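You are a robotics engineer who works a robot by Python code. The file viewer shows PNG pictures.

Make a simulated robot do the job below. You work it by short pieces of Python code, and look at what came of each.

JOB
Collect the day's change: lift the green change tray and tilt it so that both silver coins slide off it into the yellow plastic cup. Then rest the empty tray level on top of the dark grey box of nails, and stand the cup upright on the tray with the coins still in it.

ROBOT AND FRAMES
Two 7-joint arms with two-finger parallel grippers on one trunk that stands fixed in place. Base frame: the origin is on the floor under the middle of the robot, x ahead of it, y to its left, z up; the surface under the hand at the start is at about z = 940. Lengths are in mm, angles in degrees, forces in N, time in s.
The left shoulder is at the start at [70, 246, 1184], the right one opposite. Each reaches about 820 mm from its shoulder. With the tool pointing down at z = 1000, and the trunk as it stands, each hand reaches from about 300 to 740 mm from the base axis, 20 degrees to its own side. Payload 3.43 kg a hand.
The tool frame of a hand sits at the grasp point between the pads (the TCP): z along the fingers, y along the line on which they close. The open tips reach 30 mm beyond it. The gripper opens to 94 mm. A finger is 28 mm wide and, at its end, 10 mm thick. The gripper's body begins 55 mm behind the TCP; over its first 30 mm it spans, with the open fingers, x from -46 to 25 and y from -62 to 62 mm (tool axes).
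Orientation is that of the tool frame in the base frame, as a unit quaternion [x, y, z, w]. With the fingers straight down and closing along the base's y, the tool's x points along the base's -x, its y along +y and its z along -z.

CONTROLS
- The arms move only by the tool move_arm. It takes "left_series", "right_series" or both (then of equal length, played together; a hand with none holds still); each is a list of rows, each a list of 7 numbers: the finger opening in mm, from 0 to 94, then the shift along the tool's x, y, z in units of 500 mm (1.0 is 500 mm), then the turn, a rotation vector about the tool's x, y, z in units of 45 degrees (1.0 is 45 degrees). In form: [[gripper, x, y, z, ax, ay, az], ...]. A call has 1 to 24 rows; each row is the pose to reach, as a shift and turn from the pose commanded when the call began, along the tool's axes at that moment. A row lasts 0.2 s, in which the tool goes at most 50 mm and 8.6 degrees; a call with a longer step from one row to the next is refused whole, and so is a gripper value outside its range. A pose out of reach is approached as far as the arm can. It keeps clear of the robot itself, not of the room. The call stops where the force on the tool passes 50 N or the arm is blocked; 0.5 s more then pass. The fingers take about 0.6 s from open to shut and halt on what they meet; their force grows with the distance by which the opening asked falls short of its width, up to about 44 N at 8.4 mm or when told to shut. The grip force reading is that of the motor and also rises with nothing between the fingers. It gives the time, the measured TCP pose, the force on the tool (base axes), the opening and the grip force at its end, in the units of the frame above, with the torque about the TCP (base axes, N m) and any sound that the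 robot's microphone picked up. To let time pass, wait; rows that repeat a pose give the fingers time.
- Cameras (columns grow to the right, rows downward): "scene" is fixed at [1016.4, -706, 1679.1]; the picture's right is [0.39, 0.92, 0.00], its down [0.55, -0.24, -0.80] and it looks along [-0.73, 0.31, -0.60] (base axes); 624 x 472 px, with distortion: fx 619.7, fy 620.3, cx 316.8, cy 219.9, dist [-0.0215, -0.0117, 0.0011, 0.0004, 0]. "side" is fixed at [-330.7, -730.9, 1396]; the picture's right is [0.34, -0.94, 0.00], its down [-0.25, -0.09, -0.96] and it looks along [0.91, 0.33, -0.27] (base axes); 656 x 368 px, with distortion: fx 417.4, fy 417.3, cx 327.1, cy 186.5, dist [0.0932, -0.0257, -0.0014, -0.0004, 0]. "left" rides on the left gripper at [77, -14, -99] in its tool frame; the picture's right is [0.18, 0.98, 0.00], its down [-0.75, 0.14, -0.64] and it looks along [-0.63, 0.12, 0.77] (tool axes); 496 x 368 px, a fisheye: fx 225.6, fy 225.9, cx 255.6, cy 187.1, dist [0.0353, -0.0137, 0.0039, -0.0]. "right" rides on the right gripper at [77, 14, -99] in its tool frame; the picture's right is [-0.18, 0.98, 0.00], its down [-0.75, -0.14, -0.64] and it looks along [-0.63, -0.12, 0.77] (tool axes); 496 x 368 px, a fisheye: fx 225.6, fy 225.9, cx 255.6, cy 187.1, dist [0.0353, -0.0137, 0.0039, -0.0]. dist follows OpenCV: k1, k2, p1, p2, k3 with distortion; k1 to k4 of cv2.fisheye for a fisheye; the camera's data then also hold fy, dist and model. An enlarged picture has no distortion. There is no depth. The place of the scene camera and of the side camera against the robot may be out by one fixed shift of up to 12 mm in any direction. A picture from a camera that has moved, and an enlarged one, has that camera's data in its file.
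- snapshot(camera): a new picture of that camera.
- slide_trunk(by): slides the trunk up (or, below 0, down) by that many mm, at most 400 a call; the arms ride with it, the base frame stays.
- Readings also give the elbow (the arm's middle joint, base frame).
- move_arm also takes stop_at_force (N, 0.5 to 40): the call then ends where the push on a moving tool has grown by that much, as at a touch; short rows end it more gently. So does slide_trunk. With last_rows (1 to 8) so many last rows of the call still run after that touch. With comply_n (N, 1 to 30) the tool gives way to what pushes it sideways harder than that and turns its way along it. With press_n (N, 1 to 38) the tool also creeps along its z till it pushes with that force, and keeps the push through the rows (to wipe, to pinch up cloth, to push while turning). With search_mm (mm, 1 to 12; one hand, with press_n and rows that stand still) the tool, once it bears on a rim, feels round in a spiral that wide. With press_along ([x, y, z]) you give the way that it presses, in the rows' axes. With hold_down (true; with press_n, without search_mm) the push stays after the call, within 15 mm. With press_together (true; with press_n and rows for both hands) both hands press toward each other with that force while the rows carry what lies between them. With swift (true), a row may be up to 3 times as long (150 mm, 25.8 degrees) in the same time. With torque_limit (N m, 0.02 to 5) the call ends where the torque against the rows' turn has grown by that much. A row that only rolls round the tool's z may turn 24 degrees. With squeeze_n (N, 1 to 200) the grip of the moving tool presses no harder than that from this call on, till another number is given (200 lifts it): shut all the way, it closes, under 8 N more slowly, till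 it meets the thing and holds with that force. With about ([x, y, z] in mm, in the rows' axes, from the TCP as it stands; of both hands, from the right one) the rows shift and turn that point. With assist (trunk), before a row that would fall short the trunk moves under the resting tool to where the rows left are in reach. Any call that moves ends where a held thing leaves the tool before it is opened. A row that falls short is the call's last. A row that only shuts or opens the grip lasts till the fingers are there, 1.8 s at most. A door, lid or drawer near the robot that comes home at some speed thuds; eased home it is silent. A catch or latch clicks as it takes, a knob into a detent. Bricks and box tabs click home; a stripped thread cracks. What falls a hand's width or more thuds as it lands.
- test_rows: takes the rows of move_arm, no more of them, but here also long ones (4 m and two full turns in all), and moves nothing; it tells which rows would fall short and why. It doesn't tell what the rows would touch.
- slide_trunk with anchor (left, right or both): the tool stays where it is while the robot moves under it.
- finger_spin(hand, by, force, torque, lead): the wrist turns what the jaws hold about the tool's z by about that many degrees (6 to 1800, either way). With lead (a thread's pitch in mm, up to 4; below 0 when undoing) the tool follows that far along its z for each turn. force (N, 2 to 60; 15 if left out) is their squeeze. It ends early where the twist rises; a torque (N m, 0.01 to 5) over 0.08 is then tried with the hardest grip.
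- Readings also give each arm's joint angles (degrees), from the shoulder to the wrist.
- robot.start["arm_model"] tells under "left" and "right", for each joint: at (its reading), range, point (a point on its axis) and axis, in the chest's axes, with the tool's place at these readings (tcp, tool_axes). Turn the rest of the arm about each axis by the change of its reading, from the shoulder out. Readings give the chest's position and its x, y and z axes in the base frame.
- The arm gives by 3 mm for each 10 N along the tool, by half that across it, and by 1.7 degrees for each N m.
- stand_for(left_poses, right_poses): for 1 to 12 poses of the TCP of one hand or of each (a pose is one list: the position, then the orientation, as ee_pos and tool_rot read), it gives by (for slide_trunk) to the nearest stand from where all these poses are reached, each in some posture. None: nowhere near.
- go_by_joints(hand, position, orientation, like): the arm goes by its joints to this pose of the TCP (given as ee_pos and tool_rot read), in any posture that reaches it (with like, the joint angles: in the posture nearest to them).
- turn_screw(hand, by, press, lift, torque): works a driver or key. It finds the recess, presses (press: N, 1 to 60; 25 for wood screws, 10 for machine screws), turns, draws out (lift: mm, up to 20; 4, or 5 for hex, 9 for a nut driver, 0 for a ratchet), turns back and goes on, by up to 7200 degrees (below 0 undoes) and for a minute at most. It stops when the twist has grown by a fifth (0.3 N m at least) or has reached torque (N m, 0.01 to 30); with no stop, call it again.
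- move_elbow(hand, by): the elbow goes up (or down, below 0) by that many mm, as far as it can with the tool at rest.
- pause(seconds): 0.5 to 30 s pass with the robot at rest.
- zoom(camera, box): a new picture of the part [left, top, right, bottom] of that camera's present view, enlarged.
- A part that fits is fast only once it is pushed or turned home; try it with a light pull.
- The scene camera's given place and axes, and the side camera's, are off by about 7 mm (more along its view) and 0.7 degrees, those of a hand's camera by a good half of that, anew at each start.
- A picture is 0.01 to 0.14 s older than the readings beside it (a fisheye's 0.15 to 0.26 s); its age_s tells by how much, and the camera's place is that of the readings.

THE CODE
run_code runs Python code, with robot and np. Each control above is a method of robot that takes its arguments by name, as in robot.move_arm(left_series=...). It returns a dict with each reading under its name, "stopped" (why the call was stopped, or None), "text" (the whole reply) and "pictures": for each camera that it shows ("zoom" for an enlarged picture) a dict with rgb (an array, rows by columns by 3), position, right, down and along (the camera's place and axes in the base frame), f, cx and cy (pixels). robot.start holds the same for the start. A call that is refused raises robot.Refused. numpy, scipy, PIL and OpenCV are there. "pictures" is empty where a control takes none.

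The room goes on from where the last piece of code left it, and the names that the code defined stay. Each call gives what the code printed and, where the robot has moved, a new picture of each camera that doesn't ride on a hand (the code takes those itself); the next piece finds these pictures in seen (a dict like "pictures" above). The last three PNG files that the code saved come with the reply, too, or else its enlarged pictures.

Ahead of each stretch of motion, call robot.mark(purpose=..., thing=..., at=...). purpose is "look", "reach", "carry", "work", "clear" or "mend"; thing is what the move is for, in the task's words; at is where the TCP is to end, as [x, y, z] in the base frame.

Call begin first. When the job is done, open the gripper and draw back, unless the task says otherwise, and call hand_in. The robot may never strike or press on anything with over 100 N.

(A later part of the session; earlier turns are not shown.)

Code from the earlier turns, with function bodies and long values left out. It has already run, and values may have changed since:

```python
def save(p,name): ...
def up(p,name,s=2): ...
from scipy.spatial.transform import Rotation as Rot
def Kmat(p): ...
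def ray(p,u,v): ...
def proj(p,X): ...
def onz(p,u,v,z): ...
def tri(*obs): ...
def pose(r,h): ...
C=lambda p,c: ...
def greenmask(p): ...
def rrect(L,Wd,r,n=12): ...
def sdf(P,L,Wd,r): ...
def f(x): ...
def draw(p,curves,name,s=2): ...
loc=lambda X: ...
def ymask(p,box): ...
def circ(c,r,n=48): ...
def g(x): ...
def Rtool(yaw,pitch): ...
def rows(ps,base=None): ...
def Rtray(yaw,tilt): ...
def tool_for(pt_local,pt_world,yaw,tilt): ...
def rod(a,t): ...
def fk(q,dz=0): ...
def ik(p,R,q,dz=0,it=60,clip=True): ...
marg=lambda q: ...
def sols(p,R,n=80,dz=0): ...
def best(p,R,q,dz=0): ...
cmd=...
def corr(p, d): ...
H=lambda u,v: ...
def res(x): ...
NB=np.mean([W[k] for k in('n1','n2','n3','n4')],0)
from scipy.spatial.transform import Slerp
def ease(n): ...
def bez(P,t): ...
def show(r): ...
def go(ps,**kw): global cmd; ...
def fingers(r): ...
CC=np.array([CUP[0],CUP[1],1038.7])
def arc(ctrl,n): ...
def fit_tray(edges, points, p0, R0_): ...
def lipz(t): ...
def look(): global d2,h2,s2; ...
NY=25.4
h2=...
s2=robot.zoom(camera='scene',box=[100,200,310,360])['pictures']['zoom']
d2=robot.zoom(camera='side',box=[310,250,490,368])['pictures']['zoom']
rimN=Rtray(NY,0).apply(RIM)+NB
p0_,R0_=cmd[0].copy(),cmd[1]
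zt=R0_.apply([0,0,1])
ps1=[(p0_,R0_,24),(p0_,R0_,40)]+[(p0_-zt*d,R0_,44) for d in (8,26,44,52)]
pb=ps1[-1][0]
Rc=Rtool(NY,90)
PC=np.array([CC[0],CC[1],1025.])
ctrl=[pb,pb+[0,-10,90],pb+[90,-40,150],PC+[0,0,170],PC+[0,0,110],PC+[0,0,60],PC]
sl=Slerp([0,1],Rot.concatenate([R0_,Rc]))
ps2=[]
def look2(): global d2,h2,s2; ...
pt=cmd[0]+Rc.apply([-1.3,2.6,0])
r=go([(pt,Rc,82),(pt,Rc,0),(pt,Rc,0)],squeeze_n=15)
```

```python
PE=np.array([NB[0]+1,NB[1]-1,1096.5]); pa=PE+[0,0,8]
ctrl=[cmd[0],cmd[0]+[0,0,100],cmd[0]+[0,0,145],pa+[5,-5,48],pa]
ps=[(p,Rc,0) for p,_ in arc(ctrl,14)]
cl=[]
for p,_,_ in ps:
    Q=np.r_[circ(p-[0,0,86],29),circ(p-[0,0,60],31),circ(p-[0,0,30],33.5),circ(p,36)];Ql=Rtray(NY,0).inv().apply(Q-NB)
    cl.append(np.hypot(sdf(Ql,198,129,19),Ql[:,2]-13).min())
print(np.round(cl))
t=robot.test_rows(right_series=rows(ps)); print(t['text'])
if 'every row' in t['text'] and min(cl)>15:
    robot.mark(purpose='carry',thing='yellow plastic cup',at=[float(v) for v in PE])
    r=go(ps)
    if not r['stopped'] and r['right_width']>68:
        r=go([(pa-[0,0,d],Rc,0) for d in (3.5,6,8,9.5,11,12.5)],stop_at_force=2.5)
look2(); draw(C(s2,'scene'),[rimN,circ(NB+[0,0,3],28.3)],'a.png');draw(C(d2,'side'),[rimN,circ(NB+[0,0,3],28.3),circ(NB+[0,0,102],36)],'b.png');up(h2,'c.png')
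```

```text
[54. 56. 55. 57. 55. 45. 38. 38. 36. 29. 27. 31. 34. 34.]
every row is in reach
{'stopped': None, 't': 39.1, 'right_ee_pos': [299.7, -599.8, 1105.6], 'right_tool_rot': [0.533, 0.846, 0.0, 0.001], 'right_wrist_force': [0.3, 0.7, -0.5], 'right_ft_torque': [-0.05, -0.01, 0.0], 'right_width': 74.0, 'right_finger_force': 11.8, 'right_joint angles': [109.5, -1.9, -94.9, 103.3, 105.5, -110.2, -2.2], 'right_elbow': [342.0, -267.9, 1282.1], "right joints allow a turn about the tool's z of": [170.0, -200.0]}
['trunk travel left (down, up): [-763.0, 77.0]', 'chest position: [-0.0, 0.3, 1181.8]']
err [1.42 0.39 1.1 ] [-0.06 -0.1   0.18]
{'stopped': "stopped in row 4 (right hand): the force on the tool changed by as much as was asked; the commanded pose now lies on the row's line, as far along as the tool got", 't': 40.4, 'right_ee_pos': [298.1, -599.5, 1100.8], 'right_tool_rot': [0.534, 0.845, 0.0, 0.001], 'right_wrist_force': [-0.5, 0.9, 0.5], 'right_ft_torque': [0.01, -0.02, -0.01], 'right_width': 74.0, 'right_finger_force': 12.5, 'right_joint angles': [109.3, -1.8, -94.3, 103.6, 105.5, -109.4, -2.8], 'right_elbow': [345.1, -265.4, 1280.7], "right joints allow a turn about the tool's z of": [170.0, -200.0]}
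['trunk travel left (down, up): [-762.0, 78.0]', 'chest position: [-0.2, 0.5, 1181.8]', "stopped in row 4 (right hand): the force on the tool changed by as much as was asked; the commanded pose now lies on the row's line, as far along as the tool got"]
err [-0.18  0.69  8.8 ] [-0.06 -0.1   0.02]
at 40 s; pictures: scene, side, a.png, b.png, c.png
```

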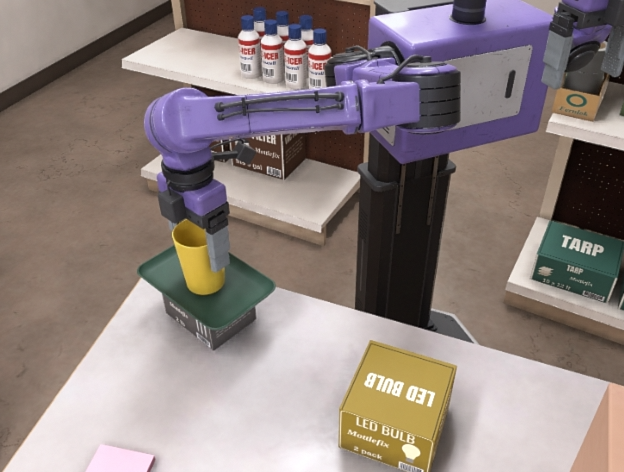

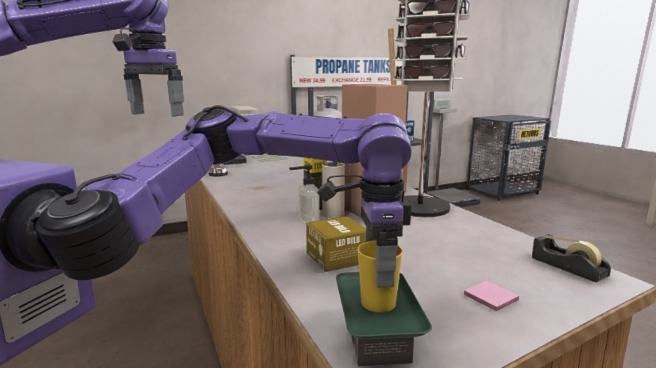

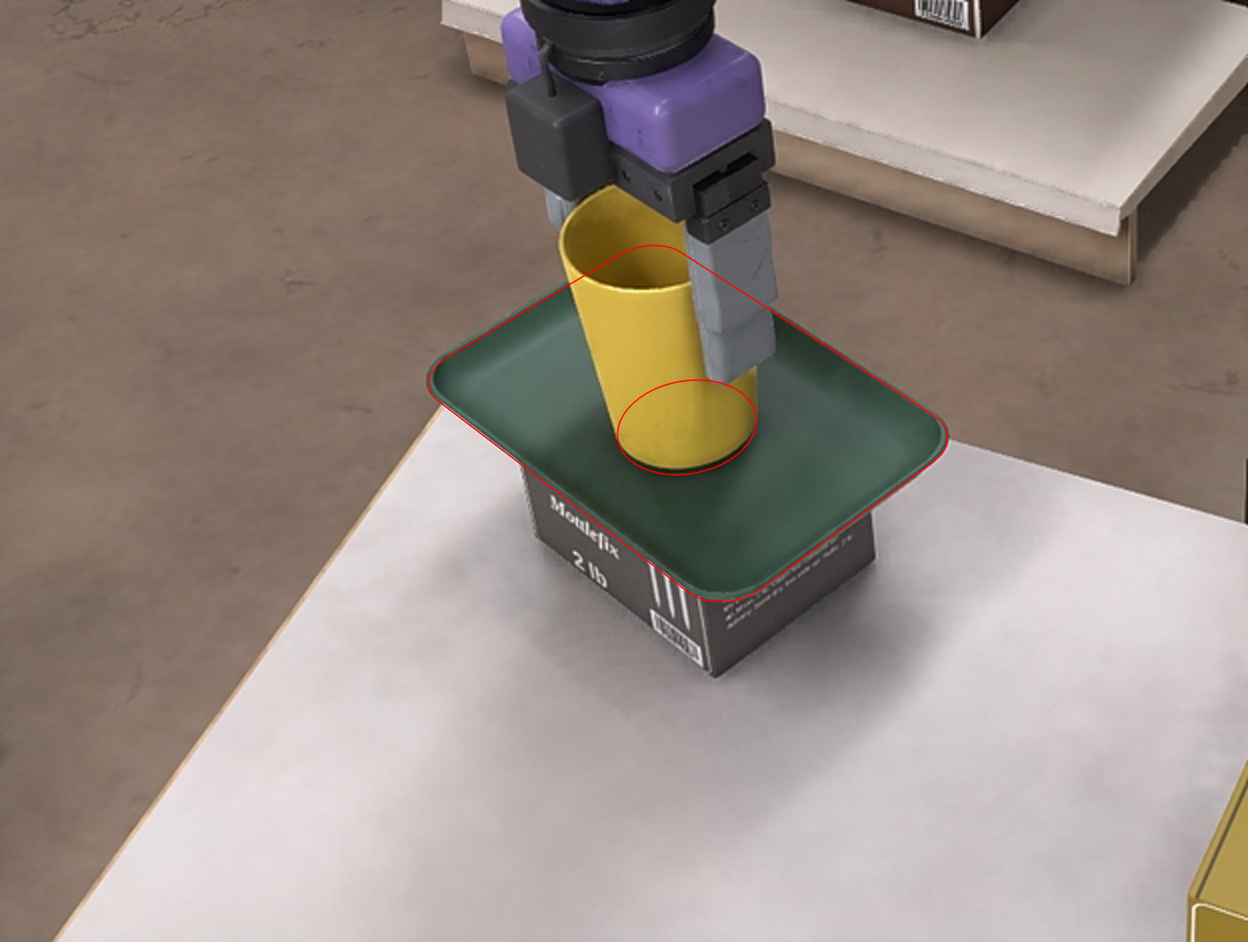

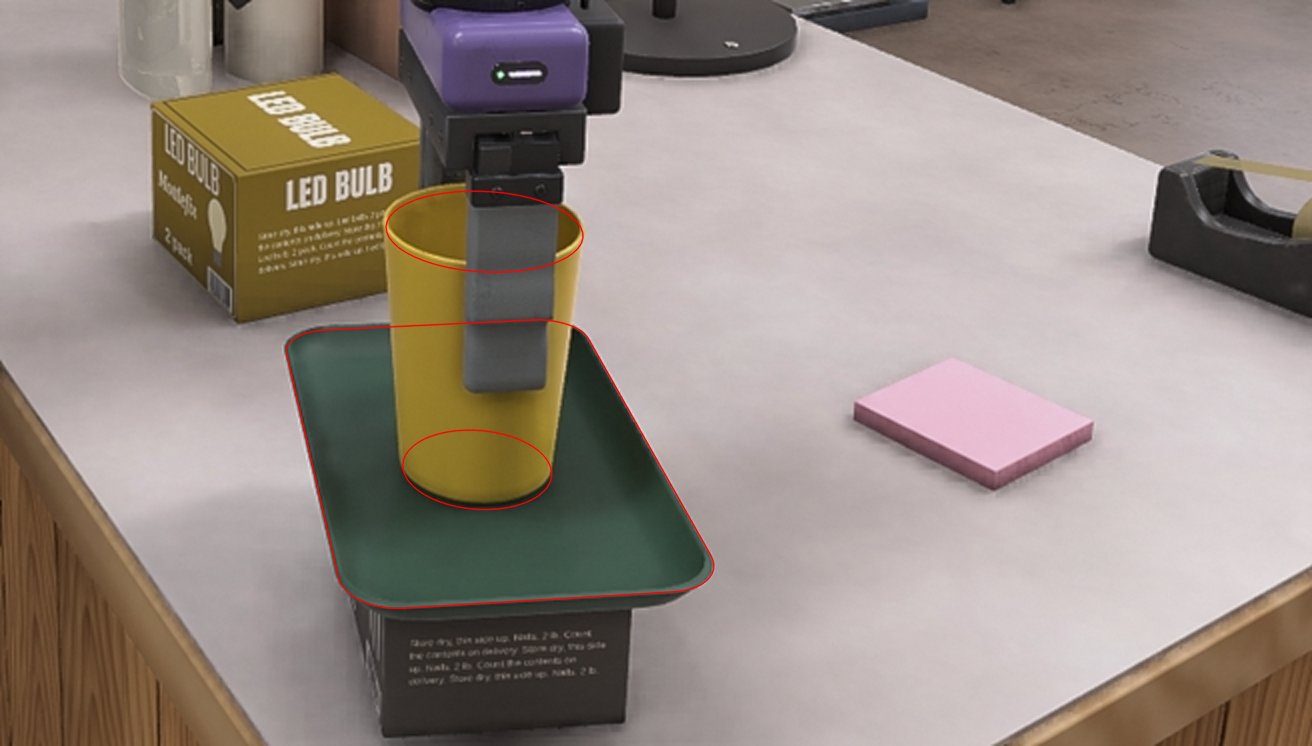

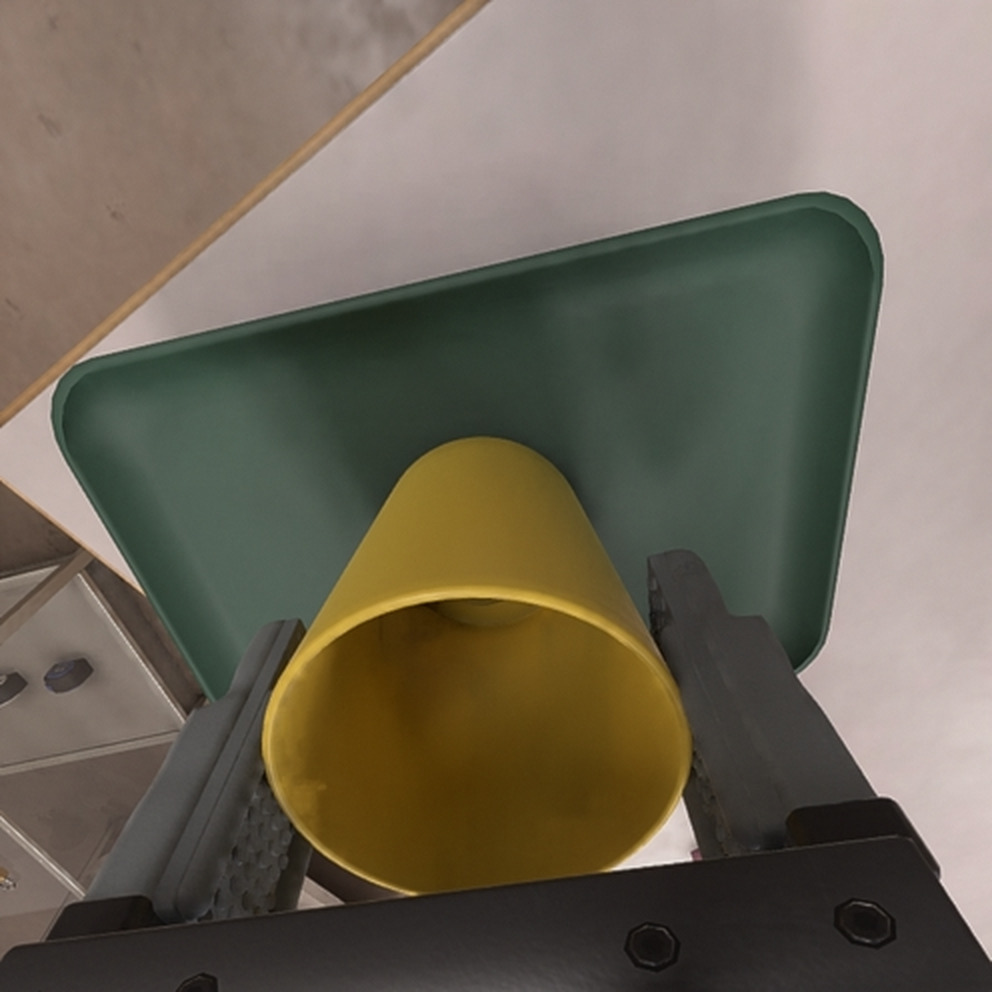

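```python
r=robot.pause(seconds=0.6); show(r)
a=robot.zoom(camera='side',box=[345,280,415,322])['pictures']['zoom']; draw(C(a,'side'),[circ(NB+[0,0,3],28.3)],'a.png')
b=robot.zoom(camera='scene',box=[170,255,245,310])['pictures']['zoom']; up(b,'b.png')
```

```text
{'stopped': None, 't': 41.0, 'right_ee_pos': [298.1, -599.5, 1100.8], 'right_tool_rot': [0.533, 0.846, 0.0, 0.001], 'right_wrist_force': [0.6, -0.4, 0.7], 'right_mean force': [0.0, 0.19, 0.42], 'right_ft_torque': [0.0, -0.02, 0.03], 'right_width': 74.0, 'right_finger_force': 12.5, 'right_joint angles': [109.2, -1.8, -94.3, 103.6, 105.5, -109.4, -2.8], 'right_elbow': [345.1, -265.4, 1280.7]}
['trunk travel left (down, up): [-762.0, 78.0]', 'chest position: [-0.2, 0.5, 1181.8]']
at 41 s; pictures: scene, side, a.png, b.png
```

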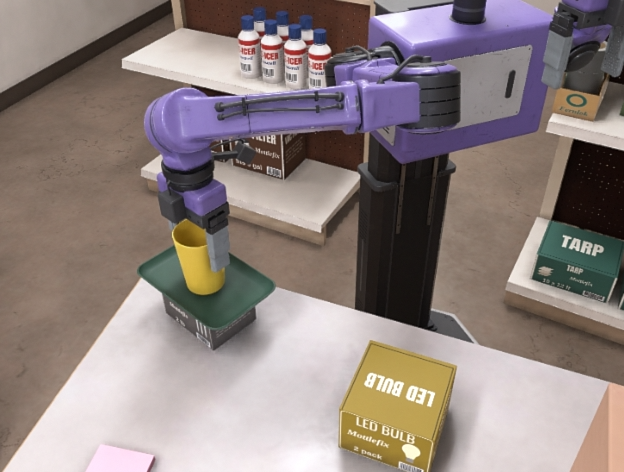

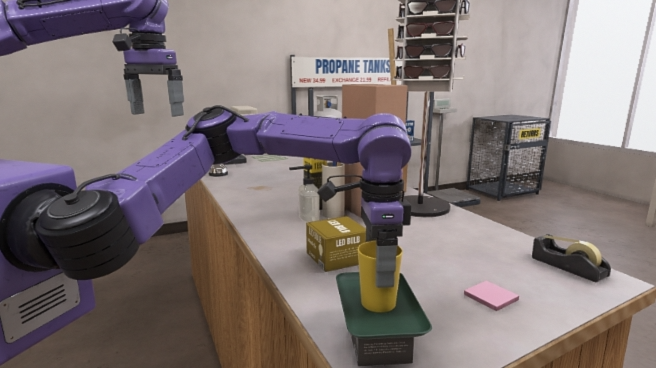

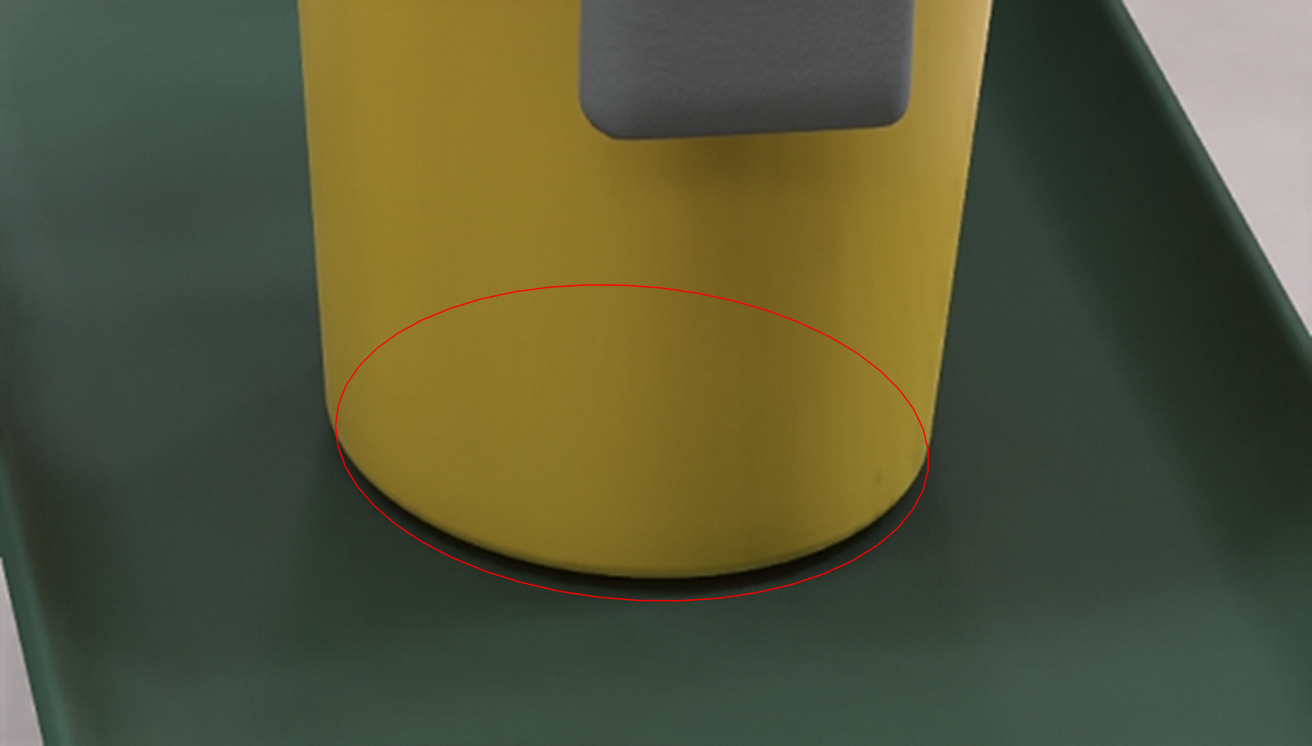

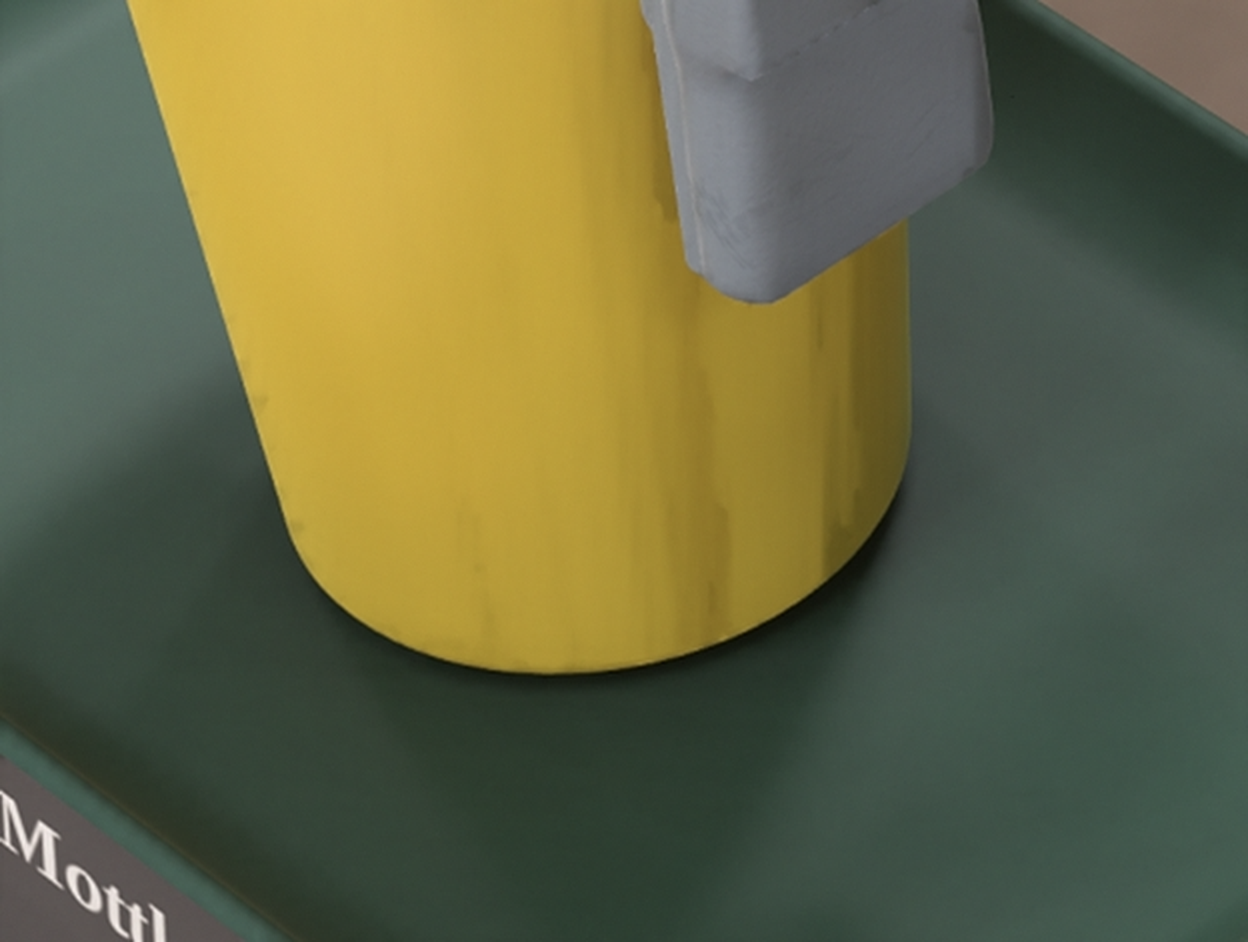

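```python
p0_=cmd[0].copy(); Rn=cmd[1]; pe=p0_+[0,0,135]+Rn.apply([-30,0,0])
ps=[(p0_,Rn,84),(p0_,Rn,94)]+[(p,Rn,94) for p,_ in arc([p0_,p0_+[0,0,60],p0_+[0,0,105],pe],8)]
t=robot.test_rows(right_series=rows(ps)); print(t['text'])
if 'every row' in t['text']:
    robot.mark(purpose='clear',thing='yellow plastic cup',at=[float(v) for v in pe])
    r=go(ps)
look2()
hp=robot.snapshot(camera='right')['pictures']['right']; u,v=proj(C(hp,'right'),NB+[0,0,60])[0]
h3=robot.zoom(camera='right',box=[int(u-55),max(0,int(v-55)),int(u+55),int(v+55)])['pictures']['zoom']
draw(C(s2,'scene'),[rimN],'a.png');draw(C(d2,'side'),[rimN],'b.png');up(h3,'c.png')
```

```text
every row is in reach
{'stopped': None, 't': 43.7, 'right_ee_pos': [311.1, -626.3, 1234.1], 'right_tool_rot': [0.534, 0.845, -0.005, 0.001], 'right_wrist_force': [-0.4, -0.3, 0.1], 'right_ft_torque': [0.03, 0.02, 0.03], 'right_width': 93.7, 'right_finger_force': 0.1, 'right_joint angles': [125.1, 4.3, -99.6, 82.2, 98.5, -123.3, 14.8], 'right_elbow': [303.2, -296.3, 1347.8], "right joints allow a turn about the tool's z of": [150.0, -190.0]}
['trunk travel left (down, up): [-762.0, 78.0]', 'chest position: [-0.2, 0.4, 1181.8]']
err [ 0.12  0.3  -1.75] [-0.48  0.31 -0.  ]
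at 44 s; pictures: scene, side, a.png, b.png, c.png
```

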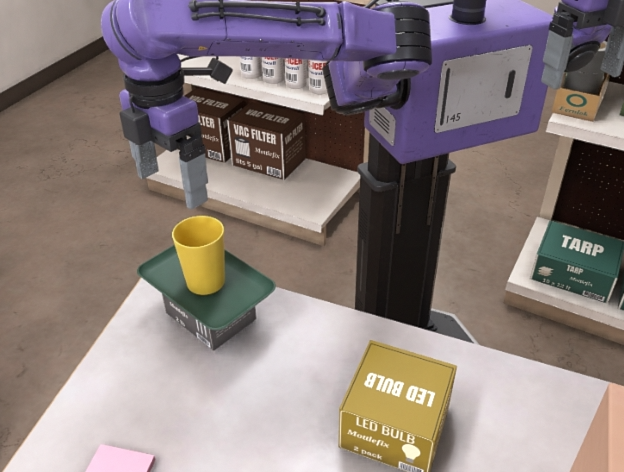

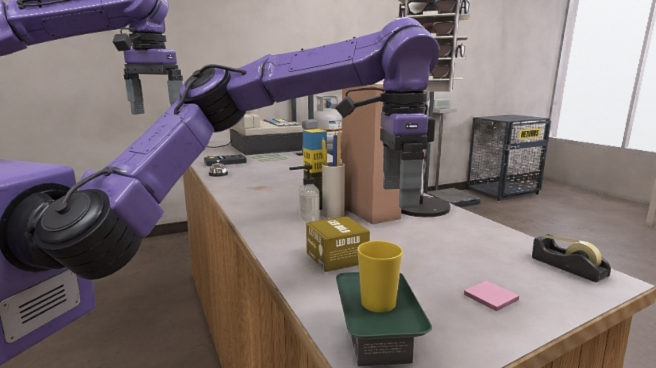

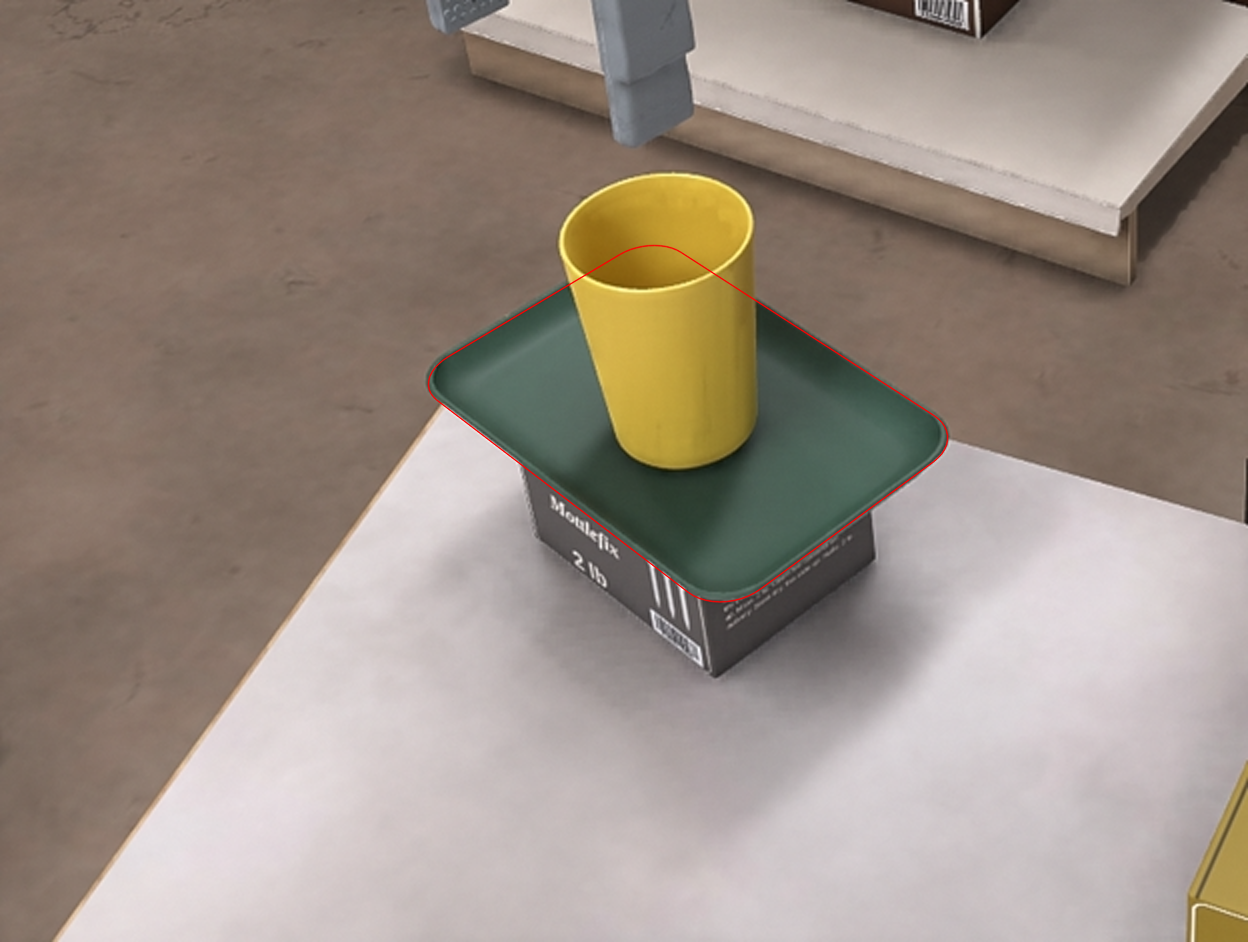

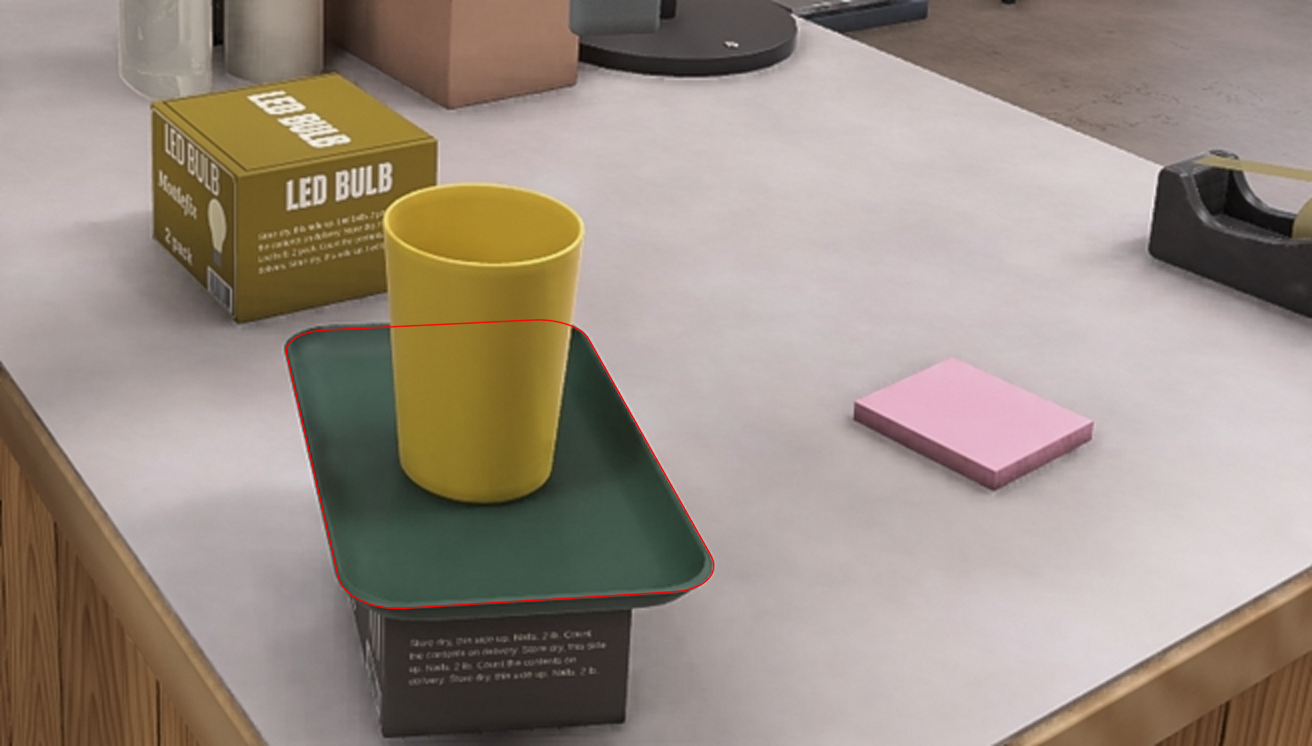

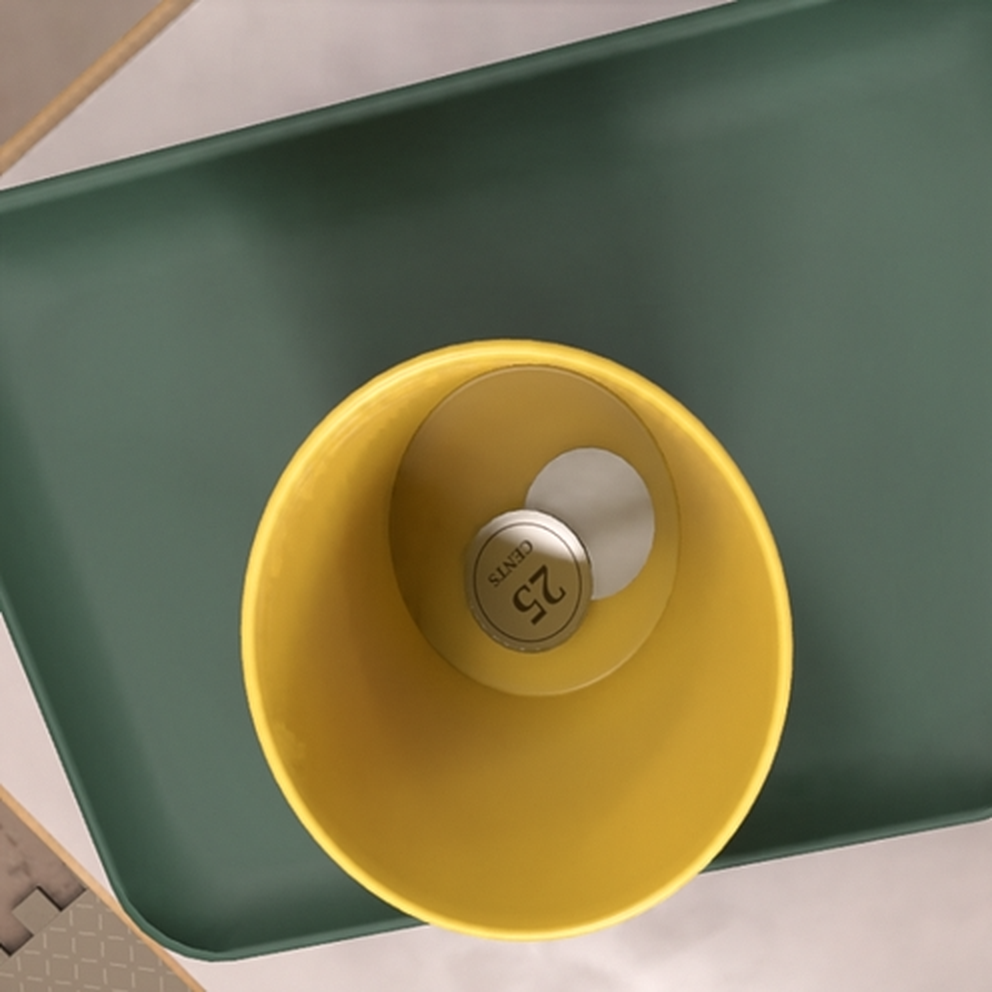

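Request:
hand_in()

```text
Handed in.
```

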